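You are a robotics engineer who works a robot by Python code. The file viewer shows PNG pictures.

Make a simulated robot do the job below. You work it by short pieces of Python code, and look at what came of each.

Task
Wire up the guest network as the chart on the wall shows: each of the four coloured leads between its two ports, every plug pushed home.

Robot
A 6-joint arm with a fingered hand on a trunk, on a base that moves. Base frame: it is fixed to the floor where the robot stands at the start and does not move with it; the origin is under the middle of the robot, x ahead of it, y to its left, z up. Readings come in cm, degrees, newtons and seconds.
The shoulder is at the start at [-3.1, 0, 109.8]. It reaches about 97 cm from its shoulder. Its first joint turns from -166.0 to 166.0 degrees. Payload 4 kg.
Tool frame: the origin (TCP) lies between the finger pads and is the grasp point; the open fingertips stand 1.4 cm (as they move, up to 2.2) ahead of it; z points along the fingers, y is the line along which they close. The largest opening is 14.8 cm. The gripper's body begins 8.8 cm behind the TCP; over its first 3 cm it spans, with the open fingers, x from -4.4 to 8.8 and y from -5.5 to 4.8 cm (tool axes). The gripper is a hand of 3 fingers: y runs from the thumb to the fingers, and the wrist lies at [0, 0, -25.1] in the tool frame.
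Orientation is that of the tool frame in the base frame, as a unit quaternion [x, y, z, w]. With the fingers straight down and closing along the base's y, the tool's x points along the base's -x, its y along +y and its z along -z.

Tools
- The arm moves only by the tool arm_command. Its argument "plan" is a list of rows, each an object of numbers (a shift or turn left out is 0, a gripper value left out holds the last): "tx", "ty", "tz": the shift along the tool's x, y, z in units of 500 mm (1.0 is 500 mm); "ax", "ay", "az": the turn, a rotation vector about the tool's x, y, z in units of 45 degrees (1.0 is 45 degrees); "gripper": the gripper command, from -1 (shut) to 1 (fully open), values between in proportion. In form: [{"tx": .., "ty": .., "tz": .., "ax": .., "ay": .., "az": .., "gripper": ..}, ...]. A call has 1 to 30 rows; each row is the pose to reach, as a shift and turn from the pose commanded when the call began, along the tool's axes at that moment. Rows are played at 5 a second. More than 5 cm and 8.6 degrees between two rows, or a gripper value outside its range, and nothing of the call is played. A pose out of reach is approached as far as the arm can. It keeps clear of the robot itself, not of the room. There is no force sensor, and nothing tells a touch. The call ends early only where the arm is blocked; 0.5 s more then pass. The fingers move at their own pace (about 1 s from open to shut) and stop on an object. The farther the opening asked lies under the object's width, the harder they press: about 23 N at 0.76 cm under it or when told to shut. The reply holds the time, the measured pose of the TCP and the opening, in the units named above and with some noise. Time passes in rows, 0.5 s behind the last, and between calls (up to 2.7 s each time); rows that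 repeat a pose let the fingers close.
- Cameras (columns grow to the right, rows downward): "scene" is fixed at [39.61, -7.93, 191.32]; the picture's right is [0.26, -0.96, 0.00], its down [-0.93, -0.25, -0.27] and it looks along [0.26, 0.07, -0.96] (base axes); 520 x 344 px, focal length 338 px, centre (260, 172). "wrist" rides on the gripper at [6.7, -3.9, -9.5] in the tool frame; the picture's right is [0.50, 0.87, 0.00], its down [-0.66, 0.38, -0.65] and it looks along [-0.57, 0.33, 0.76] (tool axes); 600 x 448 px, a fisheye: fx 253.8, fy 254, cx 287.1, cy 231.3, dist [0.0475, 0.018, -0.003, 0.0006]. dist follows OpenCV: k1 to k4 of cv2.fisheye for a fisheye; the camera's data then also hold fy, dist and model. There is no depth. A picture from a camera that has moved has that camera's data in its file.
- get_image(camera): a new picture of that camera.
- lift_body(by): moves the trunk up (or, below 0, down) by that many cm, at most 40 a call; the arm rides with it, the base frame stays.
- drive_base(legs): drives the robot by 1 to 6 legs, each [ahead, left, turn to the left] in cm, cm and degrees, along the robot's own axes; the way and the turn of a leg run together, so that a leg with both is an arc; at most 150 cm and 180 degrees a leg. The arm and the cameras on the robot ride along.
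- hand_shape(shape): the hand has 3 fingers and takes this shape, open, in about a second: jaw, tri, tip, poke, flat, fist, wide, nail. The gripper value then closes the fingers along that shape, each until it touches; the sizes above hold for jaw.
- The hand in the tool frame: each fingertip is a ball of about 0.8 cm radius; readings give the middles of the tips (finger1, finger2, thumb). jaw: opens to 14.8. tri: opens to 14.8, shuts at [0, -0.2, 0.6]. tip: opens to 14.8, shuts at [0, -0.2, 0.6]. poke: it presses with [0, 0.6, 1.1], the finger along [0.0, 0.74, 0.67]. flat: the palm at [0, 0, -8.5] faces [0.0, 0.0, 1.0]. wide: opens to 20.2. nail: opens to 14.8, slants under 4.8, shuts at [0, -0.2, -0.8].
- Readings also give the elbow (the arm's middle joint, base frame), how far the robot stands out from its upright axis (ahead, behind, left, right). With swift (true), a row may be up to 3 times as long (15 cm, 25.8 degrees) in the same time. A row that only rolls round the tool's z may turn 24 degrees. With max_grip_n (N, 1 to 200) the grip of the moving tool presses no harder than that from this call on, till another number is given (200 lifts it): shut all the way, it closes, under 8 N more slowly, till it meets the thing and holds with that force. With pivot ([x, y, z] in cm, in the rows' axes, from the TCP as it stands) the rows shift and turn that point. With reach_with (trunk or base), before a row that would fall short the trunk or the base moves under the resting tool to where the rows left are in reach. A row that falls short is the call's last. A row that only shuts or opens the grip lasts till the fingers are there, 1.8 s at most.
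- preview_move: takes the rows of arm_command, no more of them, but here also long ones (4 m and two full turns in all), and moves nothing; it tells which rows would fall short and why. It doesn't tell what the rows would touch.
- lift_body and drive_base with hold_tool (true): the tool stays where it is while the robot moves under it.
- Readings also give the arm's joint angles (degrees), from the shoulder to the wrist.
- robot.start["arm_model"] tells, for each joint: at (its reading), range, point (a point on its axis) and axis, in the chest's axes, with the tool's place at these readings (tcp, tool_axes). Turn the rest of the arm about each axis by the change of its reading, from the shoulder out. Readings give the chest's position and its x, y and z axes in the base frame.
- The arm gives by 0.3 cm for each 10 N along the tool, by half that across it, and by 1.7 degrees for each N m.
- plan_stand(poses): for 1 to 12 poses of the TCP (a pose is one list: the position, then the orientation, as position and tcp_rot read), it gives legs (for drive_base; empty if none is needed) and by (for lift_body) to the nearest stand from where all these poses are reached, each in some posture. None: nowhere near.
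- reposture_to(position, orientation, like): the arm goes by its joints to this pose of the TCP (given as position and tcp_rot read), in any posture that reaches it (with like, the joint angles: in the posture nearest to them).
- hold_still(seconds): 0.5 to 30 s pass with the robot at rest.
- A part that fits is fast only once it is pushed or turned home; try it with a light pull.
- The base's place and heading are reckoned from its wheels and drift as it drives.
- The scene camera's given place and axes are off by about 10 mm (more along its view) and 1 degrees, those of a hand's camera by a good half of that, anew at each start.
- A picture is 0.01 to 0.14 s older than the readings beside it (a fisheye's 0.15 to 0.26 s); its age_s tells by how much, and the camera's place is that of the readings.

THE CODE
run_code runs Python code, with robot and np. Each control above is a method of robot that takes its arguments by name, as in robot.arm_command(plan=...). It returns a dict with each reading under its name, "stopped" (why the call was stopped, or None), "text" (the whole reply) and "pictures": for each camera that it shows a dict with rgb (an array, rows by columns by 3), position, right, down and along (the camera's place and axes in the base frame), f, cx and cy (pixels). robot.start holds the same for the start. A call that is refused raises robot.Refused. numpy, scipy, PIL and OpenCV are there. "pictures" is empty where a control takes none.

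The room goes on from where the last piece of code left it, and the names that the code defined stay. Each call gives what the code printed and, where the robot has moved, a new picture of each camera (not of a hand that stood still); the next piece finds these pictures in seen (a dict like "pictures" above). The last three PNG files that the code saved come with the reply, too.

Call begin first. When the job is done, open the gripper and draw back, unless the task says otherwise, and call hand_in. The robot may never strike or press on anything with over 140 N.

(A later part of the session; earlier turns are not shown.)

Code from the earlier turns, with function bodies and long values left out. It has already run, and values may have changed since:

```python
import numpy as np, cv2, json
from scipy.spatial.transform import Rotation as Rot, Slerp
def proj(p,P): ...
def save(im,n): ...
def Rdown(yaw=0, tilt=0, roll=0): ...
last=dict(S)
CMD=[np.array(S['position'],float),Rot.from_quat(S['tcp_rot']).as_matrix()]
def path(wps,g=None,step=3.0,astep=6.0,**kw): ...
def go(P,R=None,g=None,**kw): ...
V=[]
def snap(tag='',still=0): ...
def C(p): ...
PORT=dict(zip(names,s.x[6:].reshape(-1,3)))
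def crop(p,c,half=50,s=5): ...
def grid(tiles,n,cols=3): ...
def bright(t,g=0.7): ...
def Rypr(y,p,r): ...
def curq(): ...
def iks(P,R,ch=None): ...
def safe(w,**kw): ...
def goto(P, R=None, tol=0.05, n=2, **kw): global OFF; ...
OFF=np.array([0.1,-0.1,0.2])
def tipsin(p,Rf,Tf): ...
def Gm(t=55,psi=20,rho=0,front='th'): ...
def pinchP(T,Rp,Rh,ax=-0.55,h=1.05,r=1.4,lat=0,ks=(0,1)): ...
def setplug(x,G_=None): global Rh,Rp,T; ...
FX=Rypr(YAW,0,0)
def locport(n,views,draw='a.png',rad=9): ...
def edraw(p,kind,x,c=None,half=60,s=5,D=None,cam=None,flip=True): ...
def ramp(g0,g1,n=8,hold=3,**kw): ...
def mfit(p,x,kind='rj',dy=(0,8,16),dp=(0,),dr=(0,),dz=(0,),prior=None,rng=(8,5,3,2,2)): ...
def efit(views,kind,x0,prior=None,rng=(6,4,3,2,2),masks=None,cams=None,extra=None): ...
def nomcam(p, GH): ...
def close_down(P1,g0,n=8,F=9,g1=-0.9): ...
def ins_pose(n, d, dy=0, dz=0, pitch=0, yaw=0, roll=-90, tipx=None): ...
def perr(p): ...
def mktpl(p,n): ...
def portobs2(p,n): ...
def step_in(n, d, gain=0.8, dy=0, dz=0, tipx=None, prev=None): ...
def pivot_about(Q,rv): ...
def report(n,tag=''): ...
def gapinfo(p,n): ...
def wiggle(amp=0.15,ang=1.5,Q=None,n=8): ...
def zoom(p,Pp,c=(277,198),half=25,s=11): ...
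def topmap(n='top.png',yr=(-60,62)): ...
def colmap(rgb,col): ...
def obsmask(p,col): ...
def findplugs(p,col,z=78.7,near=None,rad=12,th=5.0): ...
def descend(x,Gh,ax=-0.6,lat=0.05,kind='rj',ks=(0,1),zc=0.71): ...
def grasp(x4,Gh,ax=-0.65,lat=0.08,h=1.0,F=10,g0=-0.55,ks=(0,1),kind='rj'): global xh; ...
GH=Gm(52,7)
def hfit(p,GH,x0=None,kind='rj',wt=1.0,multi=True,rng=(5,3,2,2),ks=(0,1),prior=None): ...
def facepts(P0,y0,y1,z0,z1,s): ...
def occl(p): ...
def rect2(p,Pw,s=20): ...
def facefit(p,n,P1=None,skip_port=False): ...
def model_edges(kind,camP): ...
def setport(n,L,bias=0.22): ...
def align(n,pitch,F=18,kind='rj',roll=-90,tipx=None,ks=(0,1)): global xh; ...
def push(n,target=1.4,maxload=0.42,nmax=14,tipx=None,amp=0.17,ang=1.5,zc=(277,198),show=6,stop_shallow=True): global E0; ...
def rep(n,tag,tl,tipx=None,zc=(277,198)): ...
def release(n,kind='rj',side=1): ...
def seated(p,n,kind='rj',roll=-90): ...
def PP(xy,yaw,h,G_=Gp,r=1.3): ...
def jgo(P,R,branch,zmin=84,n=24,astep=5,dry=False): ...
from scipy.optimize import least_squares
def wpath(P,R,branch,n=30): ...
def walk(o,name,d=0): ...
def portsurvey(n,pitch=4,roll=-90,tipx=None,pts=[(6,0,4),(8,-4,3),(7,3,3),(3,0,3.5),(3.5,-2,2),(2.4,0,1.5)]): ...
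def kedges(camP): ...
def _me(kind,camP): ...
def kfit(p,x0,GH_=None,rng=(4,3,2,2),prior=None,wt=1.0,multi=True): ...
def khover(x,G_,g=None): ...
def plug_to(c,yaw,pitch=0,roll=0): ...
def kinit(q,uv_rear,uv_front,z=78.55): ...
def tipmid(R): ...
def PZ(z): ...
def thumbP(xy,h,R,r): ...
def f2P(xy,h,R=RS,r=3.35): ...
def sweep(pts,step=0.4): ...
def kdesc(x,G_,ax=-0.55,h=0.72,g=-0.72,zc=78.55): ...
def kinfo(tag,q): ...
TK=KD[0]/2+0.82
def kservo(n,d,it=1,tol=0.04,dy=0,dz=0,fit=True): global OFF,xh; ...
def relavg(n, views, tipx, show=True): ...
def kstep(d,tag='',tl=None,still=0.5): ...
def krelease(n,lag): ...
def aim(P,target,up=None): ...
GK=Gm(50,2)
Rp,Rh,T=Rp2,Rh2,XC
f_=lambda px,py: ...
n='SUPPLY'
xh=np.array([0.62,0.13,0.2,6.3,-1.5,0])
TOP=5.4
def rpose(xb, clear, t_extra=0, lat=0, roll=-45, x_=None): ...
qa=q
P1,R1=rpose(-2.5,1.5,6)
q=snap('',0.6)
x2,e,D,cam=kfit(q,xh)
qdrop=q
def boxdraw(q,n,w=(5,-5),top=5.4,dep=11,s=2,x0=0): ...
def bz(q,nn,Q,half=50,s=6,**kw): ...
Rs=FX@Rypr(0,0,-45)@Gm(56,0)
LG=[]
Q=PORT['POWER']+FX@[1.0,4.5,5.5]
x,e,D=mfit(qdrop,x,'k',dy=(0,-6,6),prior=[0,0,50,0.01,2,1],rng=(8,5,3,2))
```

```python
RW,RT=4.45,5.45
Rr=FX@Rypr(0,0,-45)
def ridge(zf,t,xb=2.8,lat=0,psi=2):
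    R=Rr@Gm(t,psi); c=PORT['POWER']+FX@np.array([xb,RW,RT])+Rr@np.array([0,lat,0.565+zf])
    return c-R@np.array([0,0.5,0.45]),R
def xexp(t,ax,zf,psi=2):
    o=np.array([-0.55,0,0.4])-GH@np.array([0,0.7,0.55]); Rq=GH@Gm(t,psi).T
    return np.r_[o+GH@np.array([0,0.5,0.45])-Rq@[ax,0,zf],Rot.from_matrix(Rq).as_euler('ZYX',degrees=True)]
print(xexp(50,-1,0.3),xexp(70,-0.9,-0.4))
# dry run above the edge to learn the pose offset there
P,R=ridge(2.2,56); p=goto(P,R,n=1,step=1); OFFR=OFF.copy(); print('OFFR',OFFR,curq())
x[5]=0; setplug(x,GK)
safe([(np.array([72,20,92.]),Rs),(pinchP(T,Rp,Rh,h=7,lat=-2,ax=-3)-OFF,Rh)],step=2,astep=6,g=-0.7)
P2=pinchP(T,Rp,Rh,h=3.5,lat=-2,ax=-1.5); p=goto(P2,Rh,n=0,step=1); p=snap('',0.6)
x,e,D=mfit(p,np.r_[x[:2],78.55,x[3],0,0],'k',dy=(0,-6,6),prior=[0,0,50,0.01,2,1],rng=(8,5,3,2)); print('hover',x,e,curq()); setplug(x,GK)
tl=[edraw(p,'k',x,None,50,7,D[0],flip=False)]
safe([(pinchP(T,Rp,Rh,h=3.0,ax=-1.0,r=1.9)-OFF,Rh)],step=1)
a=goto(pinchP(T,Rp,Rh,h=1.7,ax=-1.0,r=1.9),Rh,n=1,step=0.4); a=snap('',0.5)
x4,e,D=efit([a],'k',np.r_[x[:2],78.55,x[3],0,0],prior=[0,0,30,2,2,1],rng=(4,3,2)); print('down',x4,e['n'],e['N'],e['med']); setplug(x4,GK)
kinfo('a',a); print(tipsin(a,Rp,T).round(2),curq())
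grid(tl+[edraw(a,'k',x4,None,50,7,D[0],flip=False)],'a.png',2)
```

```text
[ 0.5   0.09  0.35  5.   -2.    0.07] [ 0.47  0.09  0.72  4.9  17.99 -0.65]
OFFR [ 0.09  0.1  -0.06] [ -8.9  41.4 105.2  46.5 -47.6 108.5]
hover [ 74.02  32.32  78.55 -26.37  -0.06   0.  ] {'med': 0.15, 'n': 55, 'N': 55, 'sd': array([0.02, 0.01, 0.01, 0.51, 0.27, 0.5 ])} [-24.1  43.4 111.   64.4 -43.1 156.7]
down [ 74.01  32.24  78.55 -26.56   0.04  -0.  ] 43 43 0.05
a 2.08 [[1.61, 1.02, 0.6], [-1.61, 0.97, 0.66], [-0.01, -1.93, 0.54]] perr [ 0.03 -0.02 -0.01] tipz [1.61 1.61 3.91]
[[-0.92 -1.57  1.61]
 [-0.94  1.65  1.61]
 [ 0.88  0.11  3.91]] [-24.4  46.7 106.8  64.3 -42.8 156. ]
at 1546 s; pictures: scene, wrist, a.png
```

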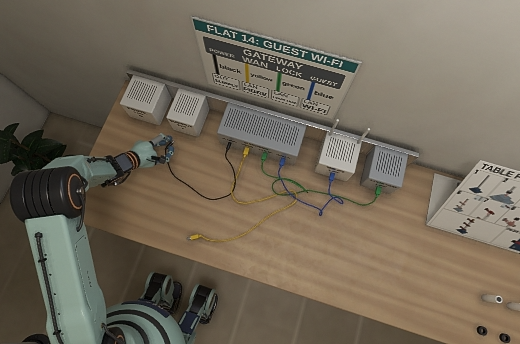

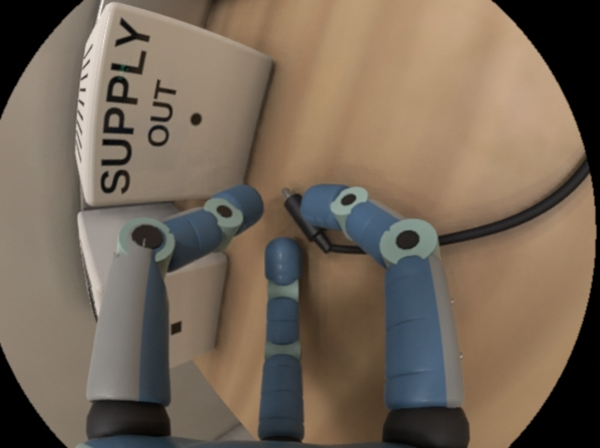

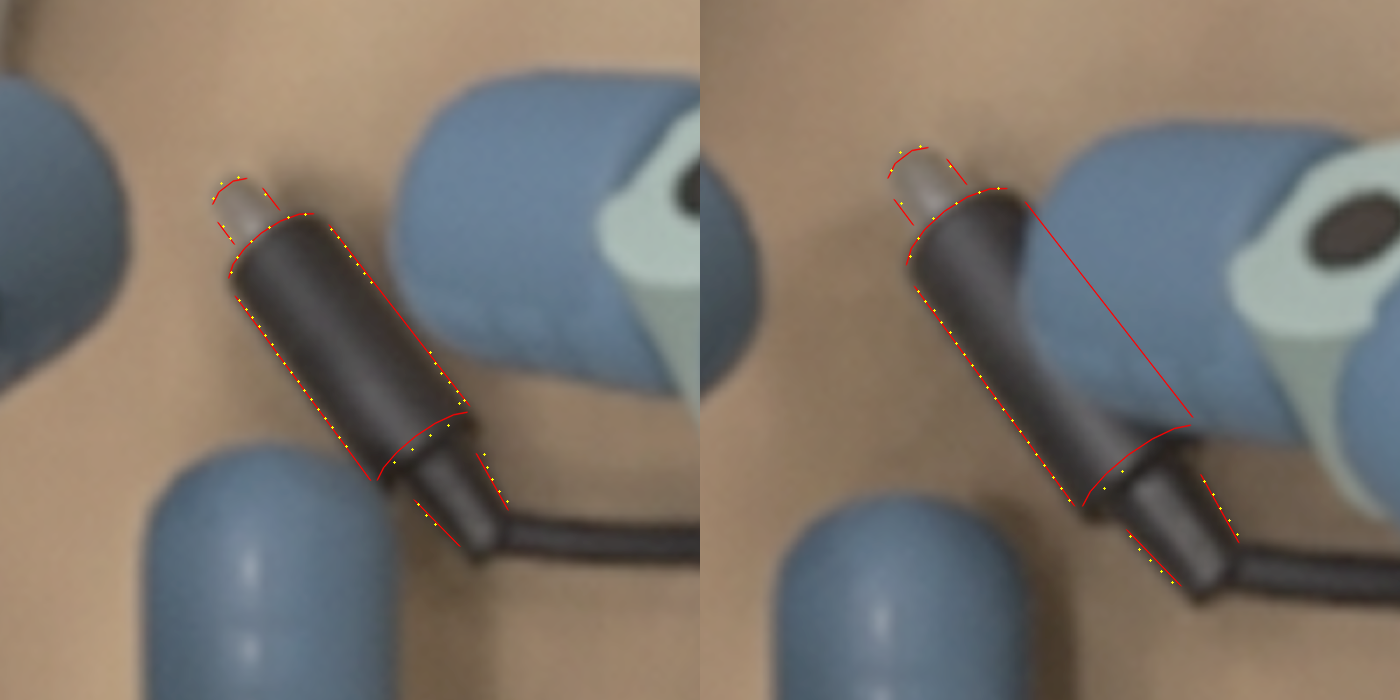

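```python
ramp(-0.7,-0.745,2,hold=0,max_grip_n=200)
go(pinchP(T,Rp,Rh,h=0.75,ax=-1.0,r=1.75)-OFF,Rh,step=0.25)
close_down(pinchP(T,Rp,Rh,h=0.5,ax=-0.88,r=1.35)-OFF,-0.745,n=6,F=6,g1=-0.9)
go(CMD[0]+[0,0,-0.1],step=0.1); q=snap(); kinfo('closed',q)
tl=[]
x2,e,D,cam=kfit(q,xexp(50,-0.85,0.25),multi=False); print(x2.round(2),e); tl.append(edraw(q,'k',x2,(285,220),50,6,D[0],cam,flip=False))
go(CMD[0]+[-0.3,-0.3,1.2],step=0.4); q=snap(); kinfo('lift',q)
x2,e,D,cam=kfit(q,x2,multi=False); print(x2.round(2),e); tl.append(edraw(q,'k',x2,(285,220),50,6,D[0],cam,flip=False))
half=(q['tips'][0,0]-q['tips'][1,0])/2; print('half',half)
if half>1.13 and e['tips'][0][2]<0.42:
    Pa,Ra=ridge(1.6,52,xb=-5); Pb,Rb=ridge(1.4,56,xb=2.8)
    safe([(np.array([70.5,24,83.]),Rypr(-12,0,-15)@GK),(Pa-OFFR,Ra),(Pb-OFFR,Rb)],step=1.5,astep=6); q=snap(); kinfo('ridge',q)
    x2,e,D,cam=kfit(q,x2,multi=False); print(x2.round(2),e); tl.append(edraw(q,'k',x2,(285,220),50,6,D[0],cam,flip=False))
    half=(q['tips'][0,0]-q['tips'][1,0])/2
    if half>1.0:
        w=[ridge(0.6,58),ridge(0.3,60),ridge(0.1,63),ridge(-0.05,65)]
        path([(P-OFFR,R) for P,R in w],step=0.2,astep=2); q=snap(); kinfo('on',q)
        x2,e,D,cam=kfit(q,xexp(62,-0.85,0.0),multi=True); print(x2.round(2),e); tl.append(edraw(q,'k',x2,(285,220),50,6,D[0],cam,flip=False))
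grid(tl,'a.png',2)
```

```text
closed 1.57 [[1.13, 0.33, 0.35], [-1.18, 0.47, 0.34], [0.0, -1.05, 0.26]] perr [-0.15 -0.08  0.08] tipz [0.91 0.8  2.03]
[ 0.55  0.12  0.39  4.82 -3.64  0.  ] {'med': 0.16, 'n': 20, 'N': 21, 'tips': [[-0.97, -1.15, 0.48], [-1.15, 1.15, 0.39], [-0.16, 0.01, 1.58]], 'psi,rho,t': [2.2, 0.1, 48.4]}
lift 1.57 [[1.13, 0.33, 0.35], [-1.18, 0.47, 0.34], [0.0, -1.05, 0.26]] perr [ 0.02  0.15 -0.1 ] tipz [1.93 1.83 3.05]
[ 0.53  0.11  0.41  4.71 -3.7  -0.  ] {'med': 0.14, 'n': 19, 'N': 19, 'tips': [[-0.94, -1.15, 0.47], [-1.13, 1.15, 0.38], [-0.13, 0.01, 1.56]], 'psi,rho,t': [2.3, 0.1, 48.3]}
half 1.1549999999999998
at 1571 s; pictures: scene, wrist, a.png
```

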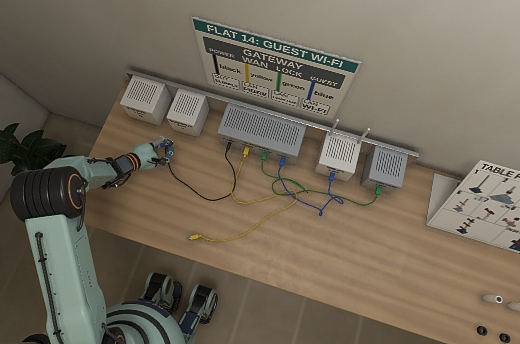

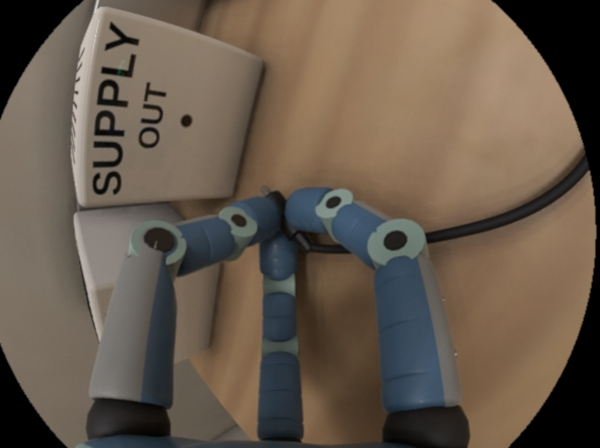

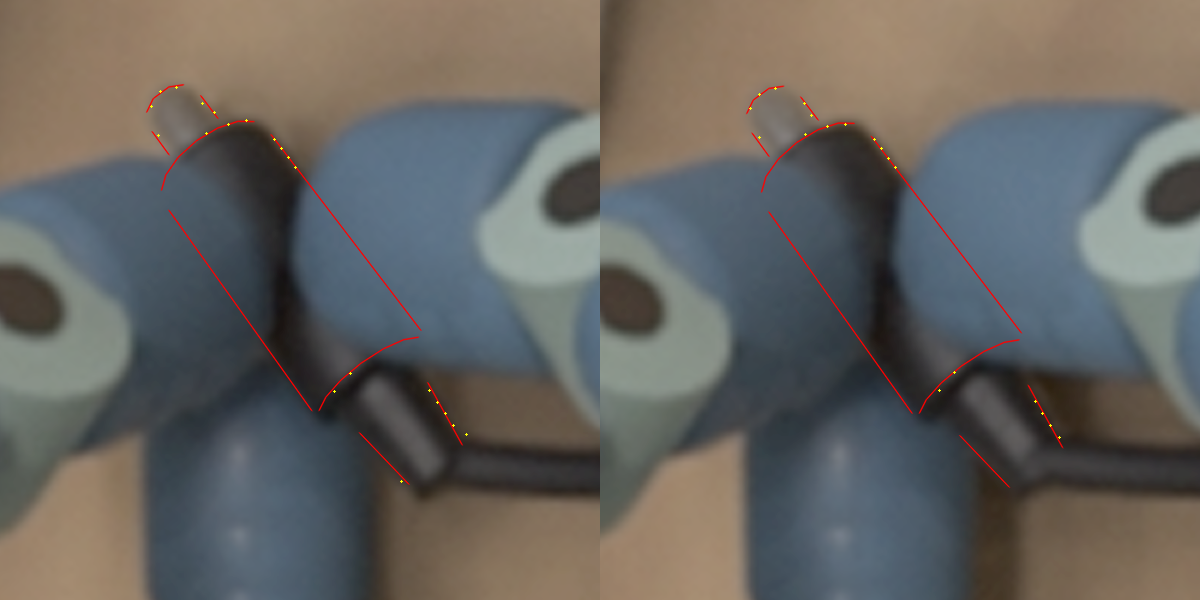

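```python
tl=[]
def kk(tag,x0,multi=False):
    q=snap(); kinfo(tag,q); x2,e,D,cam=kfit(q,x0,multi=multi); print(x2.round(2),e); tl.append(edraw(q,'k',x2,(285,220),50,6,D[0],cam,flip=False))
    return q,x2,(q['tips'][0,0]-q['tips'][1,0])/2
Pa,Ra=ridge(1.6,52,xb=-5); Pb,Rb=ridge(1.4,54,xb=2.8)
safe([(np.array([69,21,81.8]),Rypr(-12,0,0)@GK)],step=1.2,astep=5); q,x2,half=kk('mid',x2)
if half>1.1:
    safe([(np.array([70,19,87.]),Rypr(-6,0,-10)@GK),(Pa-OFFR,Ra),(Pb-OFFR,Rb)],step=1.3,astep=6); q,x2,half=kk('ridge',x2)
    if half>1.0:
        w=[ridge(0.6,56),ridge(0.3,58),ridge(0.1,61),ridge(-0.05,63)]
        path([(P-OFFR,R) for P,R in w],step=0.2,astep=2); q,x2,half=kk('on',xexp(60,-0.95,0.1),True)
grid(tl,'a.png',3)
```

```text
CHK FAIL [-20.24  39.7  113.8   16.55 -45.08 163.39] [ -5.35  44.14 126.17  51.39 -42.5  176.99] 42.50416530381207
Traceback (most recent call last):
  File "code211", line 6, in <module>
    safe([(np.array([69,21,81.8]),Rypr(-12,0,0)@GK)],step=1.2,astep=5); q,x2,half=kk('mid',x2)
    ~~~~^^^^^^^^^^^^^^^^^^^^^^^^^^^^^^^^^^^^^^^^^^^^^^^^^^^^^^^^^^^^^^
  File "code20", line 12, in safe
    assert chk(w)
           ~~~^^^
AssertionError
at 1571 s; pictures: none, as the robot has not moved
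```

```python
safe([(np.array([69,21,82.6]),Rypr(-14,0,-14)@GK)],step=1.2,astep=5); q,x2,half=kk('mid',x2)
if half>1.1:
    safe([(np.array([70,19,87.]),Rypr(-6,0,-28)@GK),(Pa-OFFR,Ra),(Pb-OFFR,Rb)],step=1.3,astep=6); q,x2,half=kk('ridge',x2)
    if half>1.0:
        w=[ridge(0.6,56),ridge(0.3,58),ridge(0.1,61),ridge(-0.05,63)]
        path([(P-OFFR,R) for P,R in w],step=0.2,astep=2); q,x2,half=kk('on',xexp(60,-0.95,0.1),True)
grid(tl,'a.png',3)
```

```text
mid 1.58 [[1.13, 0.33, 0.35], [-1.18, 0.47, 0.34], [0.0, -1.05, 0.26]] perr [-0.09  0.2   0.  ] tipz [4.1  3.44 4.9 ]
[ 0.53  0.1   0.42  3.83 -5.13 -0.  ] {'med': 0.1, 'n': 21, 'N': 21, 'tips': [[-0.91, -1.15, 0.48], [-1.14, 1.15, 0.39], [-0.1, 0.02, 1.55]], 'psi,rho,t': [3.2, 0.3, 46.9]}
ridge 1.58 [[1.13, 0.33, 0.35], [-1.18, 0.47, 0.34], [0.0, -1.05, 0.26]] perr [0.02 0.13 0.01] tipz [12.5  10.8  12.51]
[ 0.52  0.08  0.46  3.   -6.94  0.  ] {'med': 0.06, 'n': 18, 'N': 19, 'tips': [[-0.87, -1.15, 0.47], [-1.14, 1.15, 0.39], [-0.04, 0.03, 1.52]], 'psi,rho,t': [4.0, 0.5, 45.1]}
on 1.57 [[1.1, 0.27, 0.36], [-1.06, 0.29, 0.44], [0.0, -1.05, 0.26]] perr [-0.1   0.21  0.14] tipz [11.63 10.06 11.7 ]
[ 0.6   0.14  0.37  7.82 -0.07  0.  ] {'med': 0.23, 'n': 19, 'N': 19, 'tips': [[-1.06, -1.08, 0.48], [-0.98, 1.08, 0.42], [-0.31, 0.01, 1.59]], 'psi,rho,t': [-0.8, -0.0, 51.9]}
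at 1582 s; pictures: scene, wrist, a.png
```

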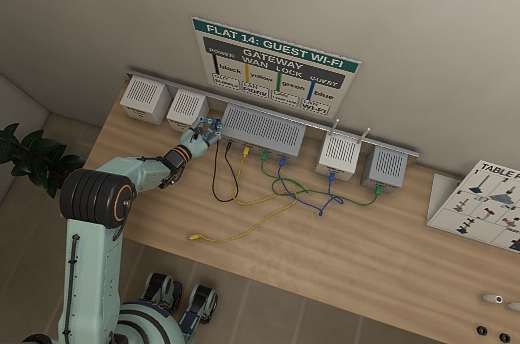

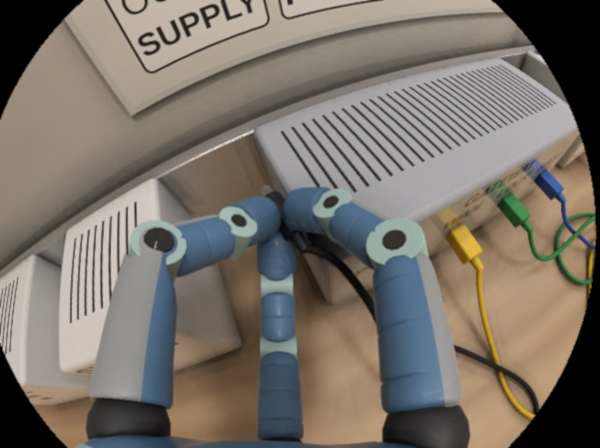

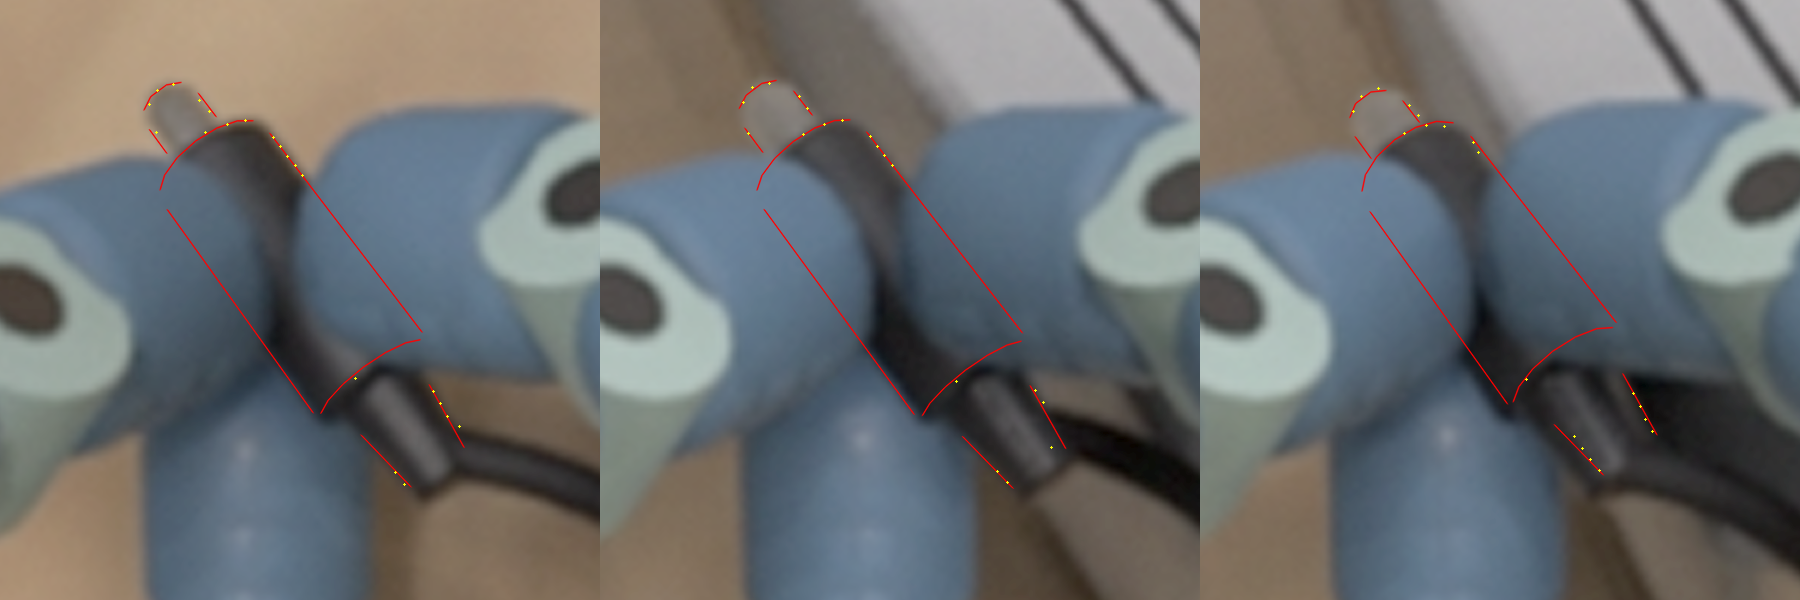

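```python
tl=[]
def rinfo(q):
    c=PORT['POWER']+FX@np.array([2.8,RW,RT])+Rr@np.array([0,0,0.565]); print('  tips in ridge frame',tipsin(q,Rr,c).round(2).tolist(),'perr',(Rr.T@(perr(q)[0]-OFFR)).round(2))
rinfo(V[-1])
ramp(-1,-1,1,hold=2,max_grip_n=2.5); q,x2,half=kk('F2.5',x2,True); rinfo(q)
P,R=ridge(-0.25,64); go(P-OFFR,R,step=0.1); q,x2,half=kk('-0.25',xexp(60,-0.95,0.1),True); rinfo(q)
grid(tl,'a.png',3)
```

```text
tips in ridge frame [[-0.02, -0.96, 0.29], [-0.03, 1.2, 0.23], [0.46, 0.16, 1.5]] perr [-0.2  -0.07  0.21]
F2.5 1.57 [[1.12, 0.58, 0.27], [-1.3, 0.53, 0.53], [-0.06, -1.34, 0.47]] perr [-0.1   0.19  0.21] tipz [11.55  9.78 11.83]
[0.59 0.22 0.08 6.29 6.06 0.  ] {'med': 0.22, 'n': 17, 'N': 18, 'tips': [[-1.35, -1.21, 0.45], [-1.13, 1.21, 0.35], [-0.18, -0.02, 1.97]], 'psi,rho,t': [0.7, -0.1, 58.1]}
  tips in ridge frame [[-0.23, -1.05, 0.09], [-0.06, 1.38, 0.01], [0.79, 0.17, 1.7]] perr [-0.2  -0.13  0.25]
-0.25 1.66 [[1.12, 0.58, 0.27], [-1.39, 0.49, 0.49], [0.02, -1.26, 0.4]] perr [-0.23  0.14  0.18] tipz [11.38  9.58 11.7 ]
[0.56 0.25 0.3  5.98 6.24 0.  ] {'med': 0.19, 'n': 18, 'N': 20, 'tips': [[-1.29, -1.26, 0.23], [-1.1, 1.26, 0.19], [-0.23, -0.13, 1.72]], 'psi,rho,t': [1.0, -0.1, 58.2]}
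  tips in ridge frame [[-0.36, -1.08, -0.18], [-0.2, 1.44, -0.2], [0.53, 0.06, 1.41]] perr [-0.32 -0.16  0.18]
at 1587 s; pictures: scene, wrist, a.png
```

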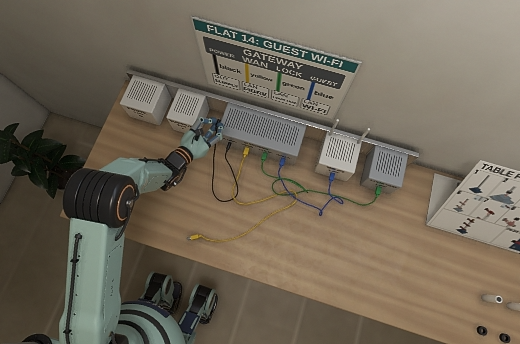

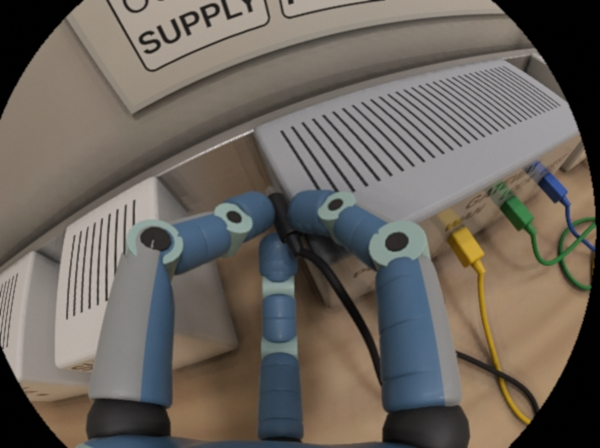

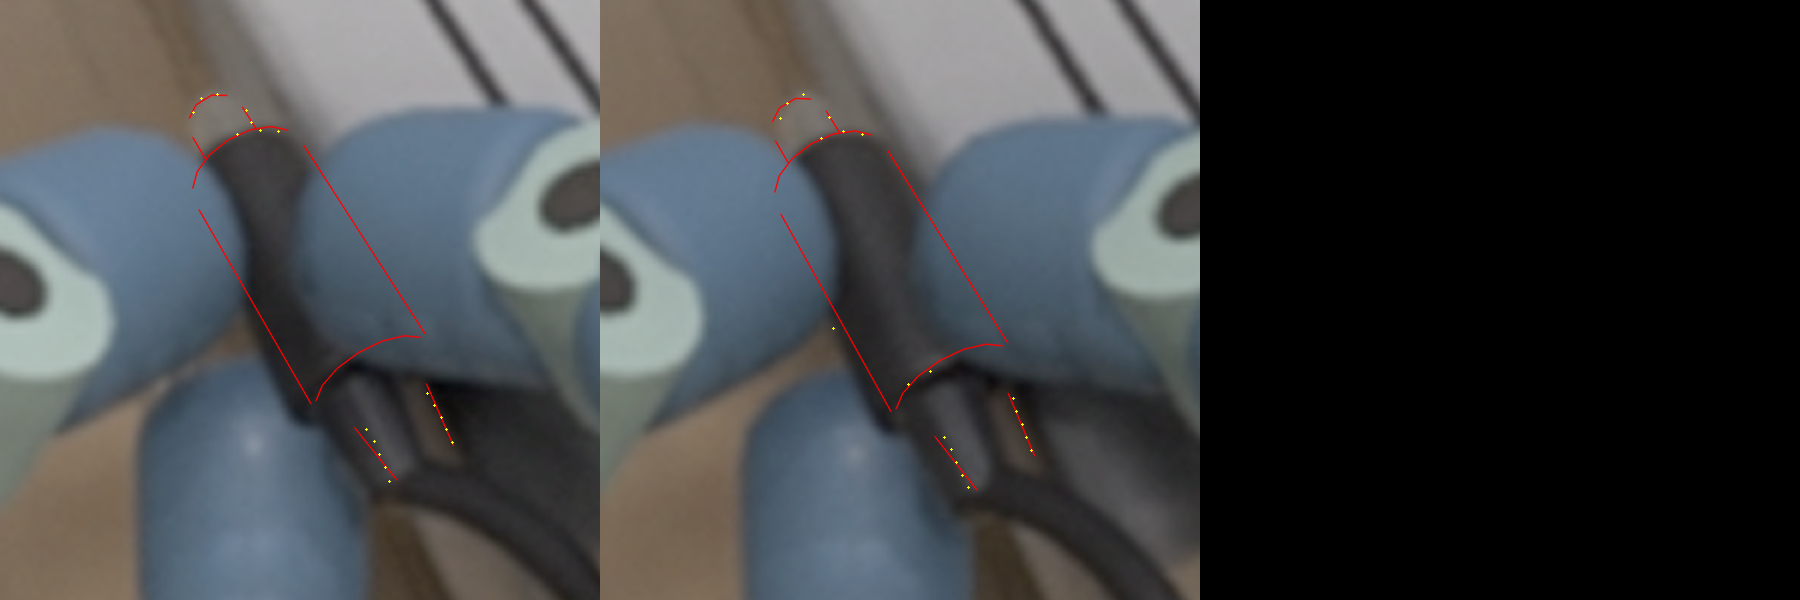

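```python
tl=[]
P,R=ridge(-0.4,68,xb=3.0); go(P-OFFR,R,step=0.08,astep=1.5); q,x2,half=kk('-0.4',xexp(68,-1.0,-0.25),False); rinfo(q)
P,R=ridge(-0.55,72,xb=3.2); go(P-OFFR,R,step=0.08,astep=1.5); q,x2,half=kk('-0.55',xexp(72,-0.95,-0.35),False); rinfo(q)
tl.append(np.ascontiguousarray(bright(crop(q,(285,220),50,6))[::-1,::-1]))
grid(tl,'a.png',3)
```

```text
-0.4 1.66 [[1.2, 0.46, 0.46], [-1.33, 0.61, 0.46], [0.0, -1.39, 0.54]] perr [-0.31  0.16  0.18] tipz [11.33  9.45 11.66]
[0.49 0.12 0.7  2.65 8.5  0.  ] {'med': 0.28, 'n': 20, 'N': 23, 'tips': [[-0.86, -1.26, -0.18], [-1.12, 1.26, -0.34], [0.03, 0.03, 1.37]], 'psi,rho,t': [4.3, -0.6, 60.5]}
  tips in ridge frame [[-0.02, -1.12, -0.3], [-0.16, 1.41, -0.43], [0.72, 0.1, 1.38]] perr [-0.41 -0.13  0.19]
-0.55 1.67 [[1.1, 0.49, 0.42], [-1.18, 0.76, 0.56], [0.0, -1.39, 0.54]] perr [-0.1   0.16  0.04] tipz [11.02  9.19 11.45]
[ 0.48  0.13  0.77  4.99 15.24  0.  ] {'med': 0.36, 'n': 18, 'N': 19, 'tips': [[-0.91, -1.14, -0.37], [-0.96, 1.14, -0.7], [-0.11, 0.0, 1.3]], 'psi,rho,t': [1.9, -0.5, 67.2]}
  tips in ridge frame [[0.33, -0.93, -0.54], [0.32, 1.35, -0.85], [1.01, 0.2, 1.2]] perr [-0.19 -0.03  0.11]
at 1590 s; pictures: scene, wrist, a.png
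```

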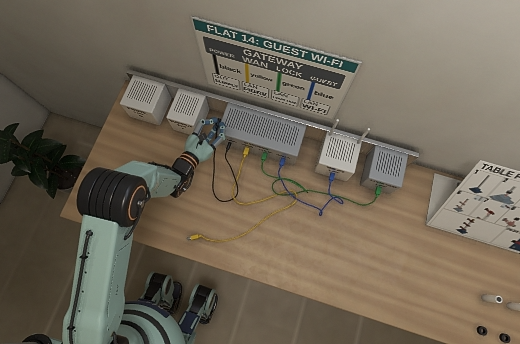

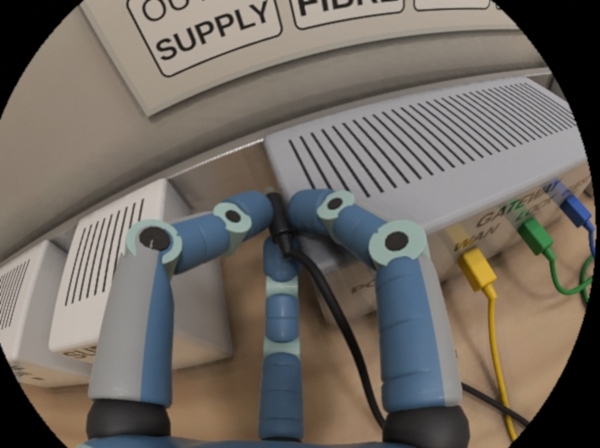

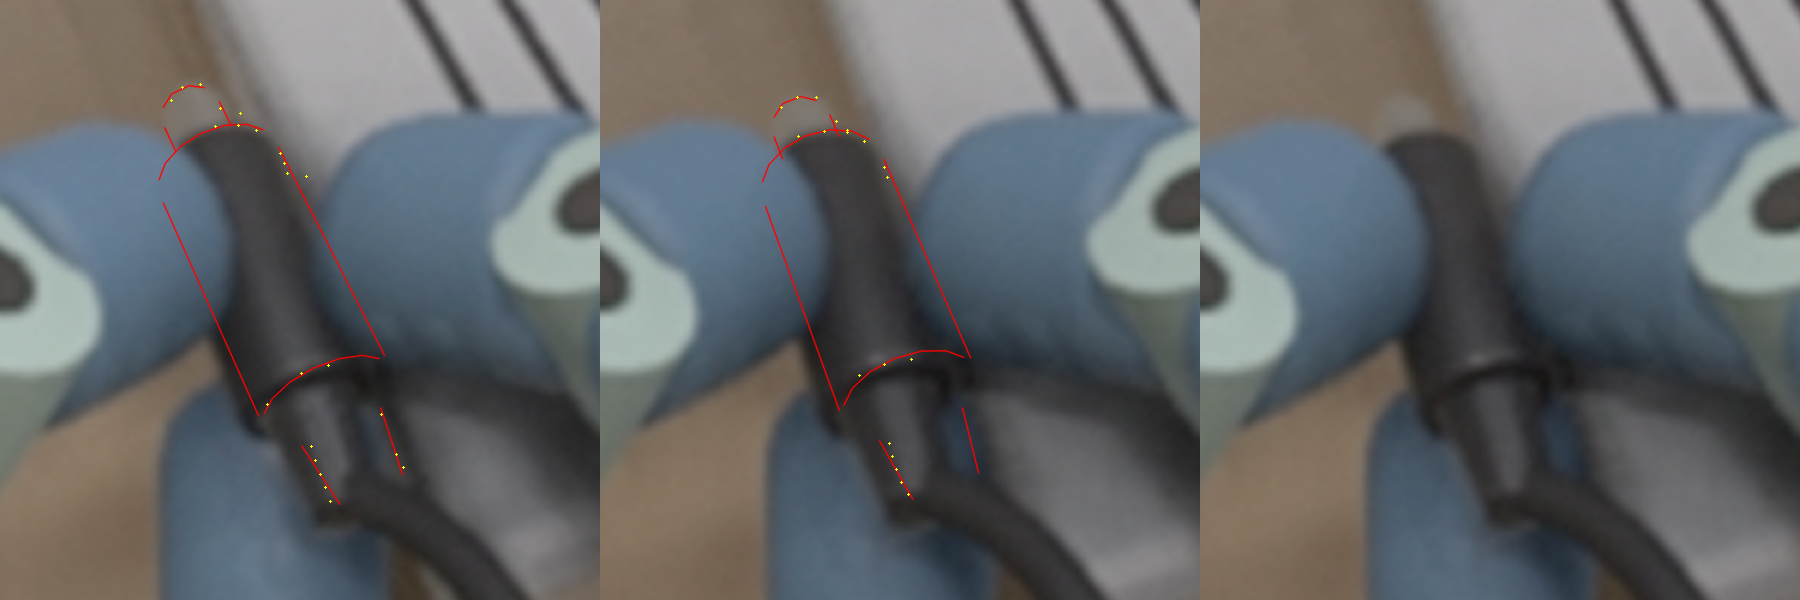

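```python
tl=[]
ramp(-1,-1,1,hold=3,max_grip_n=9); q,x2,half=kk('F9',xexp(74,-0.9,-0.55),True); rinfo(q)
go(CMD[0]+Rr@[0,0,1.2],step=0.2); q,x2,half=kk('off',xexp(74,-0.9,-0.55),True); rinfo(q)
ramp(-1,-1,1,hold=3,max_grip_n=16); q,x2,half=kk('F16',x2,True)
grid(tl,'a.png',3)
```

```text
F9 1.59 [[1.08, 0.36, 0.44], [-1.11, 0.59, 0.41], [0.02, -1.28, 0.37]] perr [-0.09  0.17  0.01] tipz [11.06  9.36 11.41]
[ 0.31 -0.    0.9  -1.64 28.52 -0.  ] {'med': 0.11, 'n': 14, 'N': 16, 'tips': [[-0.43, -1.07, -0.42], [-0.78, 1.07, -0.8], [-0.38, 0.12, 1.12]], 'psi,rho,t': [7.6, -4.1, 80.2]}
  tips in ridge frame [[0.41, -0.88, -0.44], [0.24, 1.3, -0.66], [0.82, 0.2, 1.13]] perr [-0.18 -0.01  0.09]
off 1.44 [[1.0, 0.39, 0.49], [-1.12, 0.47, 0.5], [-0.02, -1.27, 0.51]] perr [-0.14  0.1   0.08] tipz [11.88 10.32 12.25]
[ 0.41  0.11  1.04  2.11 25.77  0.  ] {'med': 0.21, 'n': 15, 'N': 16, 'tips': [[-0.5, -1.05, -0.64], [-0.67, 1.05, -0.8], [-0.21, 0.05, 0.94]], 'psi,rho,t': [4.4, -2.1, 77.7]}
  tips in ridge frame [[0.39, -0.9, 0.71], [0.31, 1.22, 0.62], [0.9, 0.14, 2.28]] perr [-0.24 -0.11  0.09]
F16 1.5 [[1.0, 0.39, 0.49], [-0.94, 0.57, 0.37], [-0.01, -1.28, 0.42]] perr [-0.14  0.09  0.08] tipz [11.88 10.42 12.29]
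[ 0.25  0.    1.13  2.14 29.2  -0.  ] {'med': 0.17, 'n': 17, 'N': 18, 'tips': [[-0.28, -0.96, -0.67], [-0.57, 0.96, -0.91], [-0.17, 0.13, 0.95]], 'psi,rho,t': [4.2, -2.4, 81.1]}
at 1594 s; pictures: scene, wrist, a.png
```

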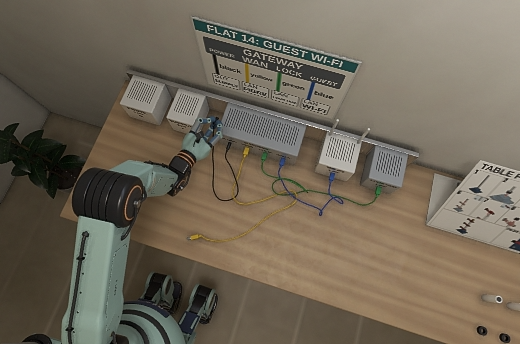

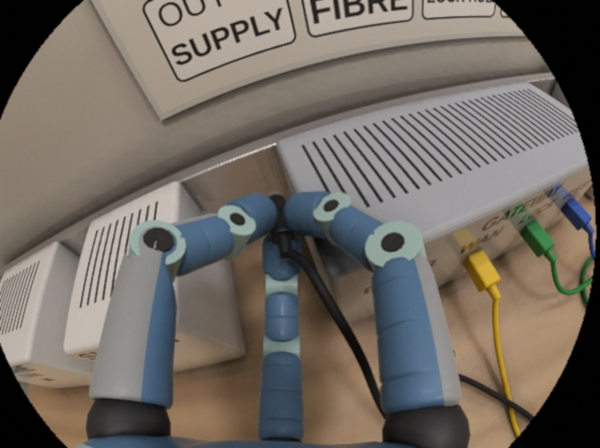

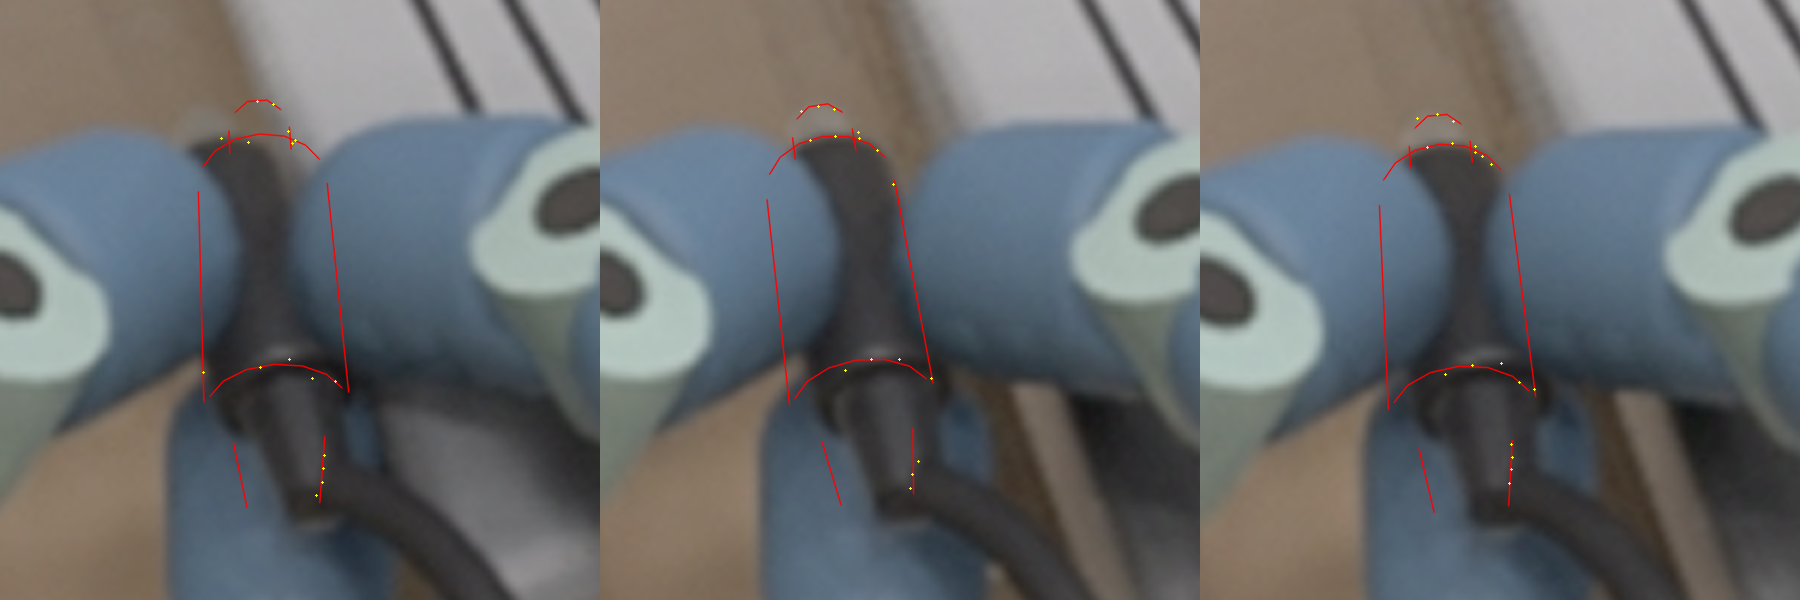

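```python
xh=xexp(79,-0.5,-0.7,psi=3); print(xh); RK=-22; n='SUPPLY'
P5,R5=ins_pose(n,4,0,1.5,0,roll=RK,tipx=TK); P0,R0=ins_pose(n,0,0,0,0,roll=RK,tipx=TK)
print(P5,[np.round(a[0]) for a in iks(P0,R0)]); print('wrist z',(P0+R0@[0,0,-25.1])[2],'tool z',R0[:,2].round(2))
safe([(CMD[0]+[-1,0.7,0.7],CMD[1]),(CMD[0]+[-9,2,0.5],CMD[1]),(P5+[-2,-3,3]-OFF,R5),(P5-OFF,R5)],step=1.3,astep=4)
q=snap('',0.7); kinfo('front',q); print(curq())
save(np.ascontiguousarray(bright(crop(q,(281,222),42,14),0.6)[::-1,::-1]),'a.png')
```

```text
[ 0.25  0.07  1.02  3.63 26.96 -1.53]
[72.66 28.61 84.38] [array([-13.,  57., 113.,  16., -78., 155.]), array([ -13.,   57.,  113., -164.,   78.,  -25.])]
wrist z 87.80429300835594 tool z [ 0.98 -0.07 -0.2 ]
front 1.5 [[1.0, 0.39, 0.49], [-1.09, 0.51, 0.43], [-0.01, -1.28, 0.42]] perr [0.04 0.13 0.03] tipz [6.25 5.37 7.4 ]
[-14.6  53.6 121.1  18.2 -82.4 156.5]
at 1599 s; pictures: scene, wrist, a.png
```

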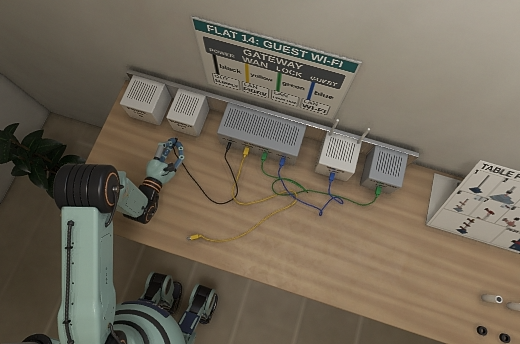

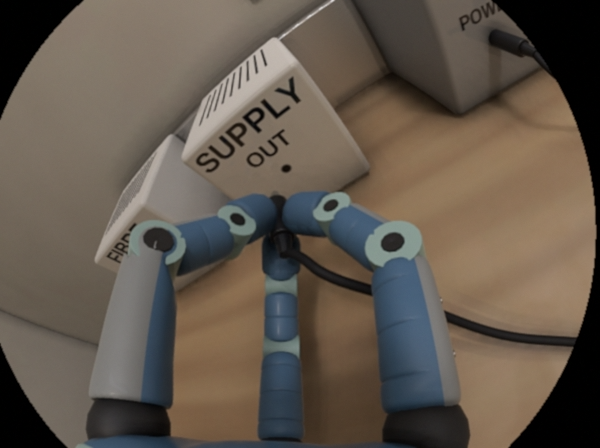

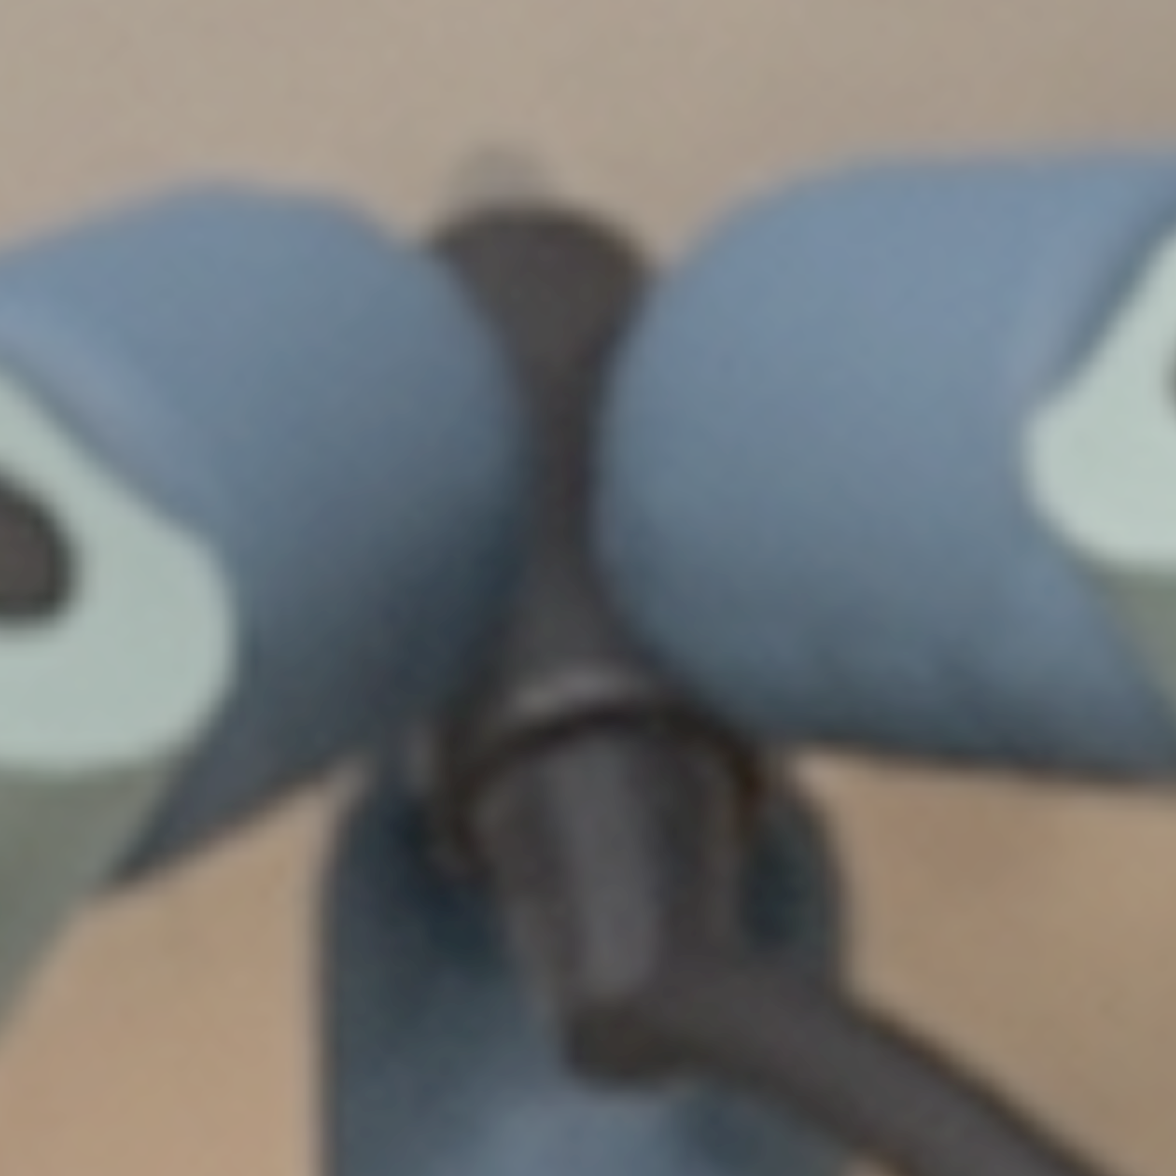

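```python
def circ(x,ax,r,N=72):
    a=np.linspace(0,2*np.pi,N,endpoint=False); return x[:3]+np.c_[np.full(N,ax),r*np.cos(a),r*np.sin(a)]@Rypr(x[3],x[4],0).T
def zuv(cam,Q,c=(281,222),half=42,s=14): return half*s+s*(np.array(c)-proj(cam,Q))
def unflip(uv,half=42,s=14): return 2*half*s-1-uv
def kpfit(q,kp,x0,wt=1.0):
    cam,o=nomcam(q,GH); tips=o+q['tips']@GH.T
    Z=lambda Q:unflip(zuv(cam,Q))
    def res(v):
        x=np.r_[v[:5],0]; ax=Z(np.array([x[:3]+Rypr(x[3],x[4],0)@[a,0,0] for a in(1,-1)])); u=ax[0]-ax[1]; u/=np.linalg.norm(u); w=np.array([-u[1],u[0]]); r=[]
        for (a,rad,pt,wl,ww) in kp:
            E=Z(circ(x,a,rad,180)); c=E.mean(0); pt=np.array(pt,float)
            r+=[(( E@u).max()-pt@u)/14*wl if rad>0 else (c-pt)@u/14*wl,(c-pt)@w/14*ww]
        d=np.linalg.norm(((tips-x[:3])@Rypr(x[3],x[4],0))[:,1:],axis=1)
        return np.r_[r,wt*(d-d.mean())/0.05*0.4]
    s=least_squares(res,x0[:5],x_scale=[.1,.1,.1,2,2],diff_step=None,jac='3-point'); x=np.r_[s.x,0]
    print('res',s.fun.round(2),'tips',((tips-x[:3])@Rypr(x[3],x[4],0)).round(2).tolist(),'sd',np.sqrt(np.diag(np.linalg.pinv(s.jac.T@s.jac))*0.25).round(2))
    return x,cam
def kdraw(q,x,cam,extra=None):
    t=np.ascontiguousarray(bright(crop(q,(281,222),42,14),0.6)[::-1,::-1])
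    for a,r in[(TK,0.275),(1.25,0.565),(-1.25,0.565),(-1.25,0.36),(-2.4,0.22)]:
        cv2.polylines(t,[(unflip(zuv(cam,circ(x,a,r)))*16).astype(np.int32)],True,(255,0,0),1,cv2.LINE_AA,4)
    return t
kp=[(TK,0.275,(497,145),0.6,1),(1.25,0.565,(528,205),1,0.7),(-1.25,0.565,(590,700),1,0.7),(-2.4,0,(622,1040),0.3,1)]
x2,cam=kpfit(q,kp,xh); print(x2)
Gq=Rypr(*x2[3:]).T@GH@Rdown(90).T; print(Rot.from_matrix(Gq).as_euler('ZXY',degrees=True))
save(kdraw(q,x2,cam),'a.png')
```

```text
res [ 0.27  0.61 -0.25 -0.72  0.4  -0.5  -0.95  0.27  0.06 -0.06 -0.  ] tips [[-0.55, -1.09, -0.47], [-0.7, 1.0, -0.61], [-0.39, -0.04, 1.18]] sd [0.03 0.04 0.05 0.83 0.59]
[ 0.33  0.17  0.82  4.8  28.85  0.  ]
[  1.93  -1.06 -80.83]
at 1599 s; pictures: a.png
```

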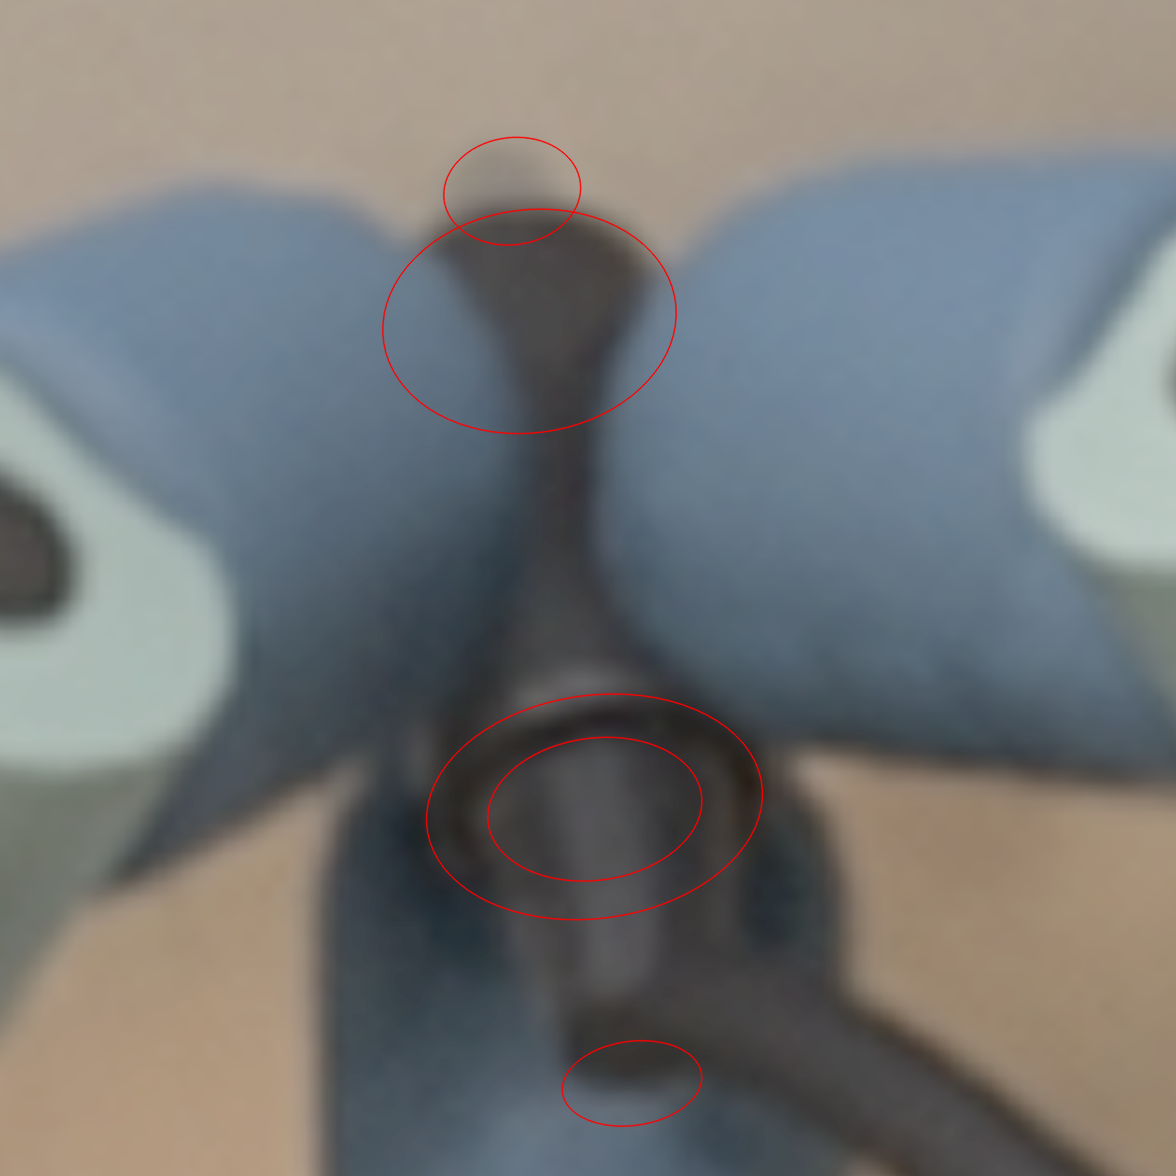

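```python
kp=[(TK,0.24,(497,145),0.6,2),(1.25,0.565,(528,203),1,1.0),(-1.25,0.565,(595,698),1,0.7),(-2.25,0,(622,1040),0.2,0.7)]
xh,cam=kpfit(q,kp,xh); print(xh); qref=q
L=[]
for d,dy,dz in [(3,-2.5,1),(3,2,1),(3,0,3),(2.2,0,0)]:
    P,R=ins_pose(n,d,dy,dz,0,roll=RK,tipx=TK); safe([(P-OFF,R)],step=1.0); L.append(snap('',0.6))
print(PORT[n]); Pold=PORT[n].copy(); Pl=locport(n,L+[q],draw=None); setport(n,L+[q])
k0=len(V)
p=kservo(n,1.8,it=1,fit=False); mktpl(p,n); p=kservo(n,1.1,it=2,tol=0.03,fit=False)
print(last['grip_width'],p['tips'].round(2).tolist())
save(kdraw(p,xh,nomcam(p,GH)[0]),'a.png')
```

```text
res [ 0.19  0.67 -0.16 -1.27  0.08 -0.63 -0.15  0.52 -0.01  0.    0.01] tips [[-0.55, -1.08, -0.46], [-0.71, 1.0, -0.61], [-0.37, -0.03, 1.18]] sd [0.04 0.04 0.05 0.82 0.59]
[ 0.33  0.16  0.83  4.54 28.12  0.  ]
[79.57 28.35 82.99]
SUPPLY [80.14 28.44 82.57] shift [ 0.57  0.09 -0.42] [0.15 0.07 0.03 0.18 0.09]
SUPPLY mean [79.57 28.27 82.93] sd [0.03 0.09 0.05]
d 1.8 tip [-1.82  0.21  0.11] [-1.82  0.22  0.12] ang [ -0.26   0.28 -22.27]  
d 1.8 tip [-1.68  0.07  0.04] [-1.68  0.08  0.04] ang [ -0.22   0.17 -22.17]  
d 1.1 tip [-1.34 -0.12  0.02] [-1.34 -0.12  0.01] ang [ -0.18   0.25 -22.2 ]  
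d 1.1 tip [-0.98 -0.07 -0.12] [-0.99 -0.07 -0.13] ang [ -0.23   0.39 -22.26]  
d 1.1 tip [-0.92  0.07 -0.06] [-0.92  0.08 -0.06] ang [ -0.21   0.31 -22.12]  
1.58 [[1.0, 0.39, 0.49], [-1.08, 0.49, 0.44], [0.01, -1.07, 0.27]]
at 1609 s; pictures: scene, wrist, a.png
```

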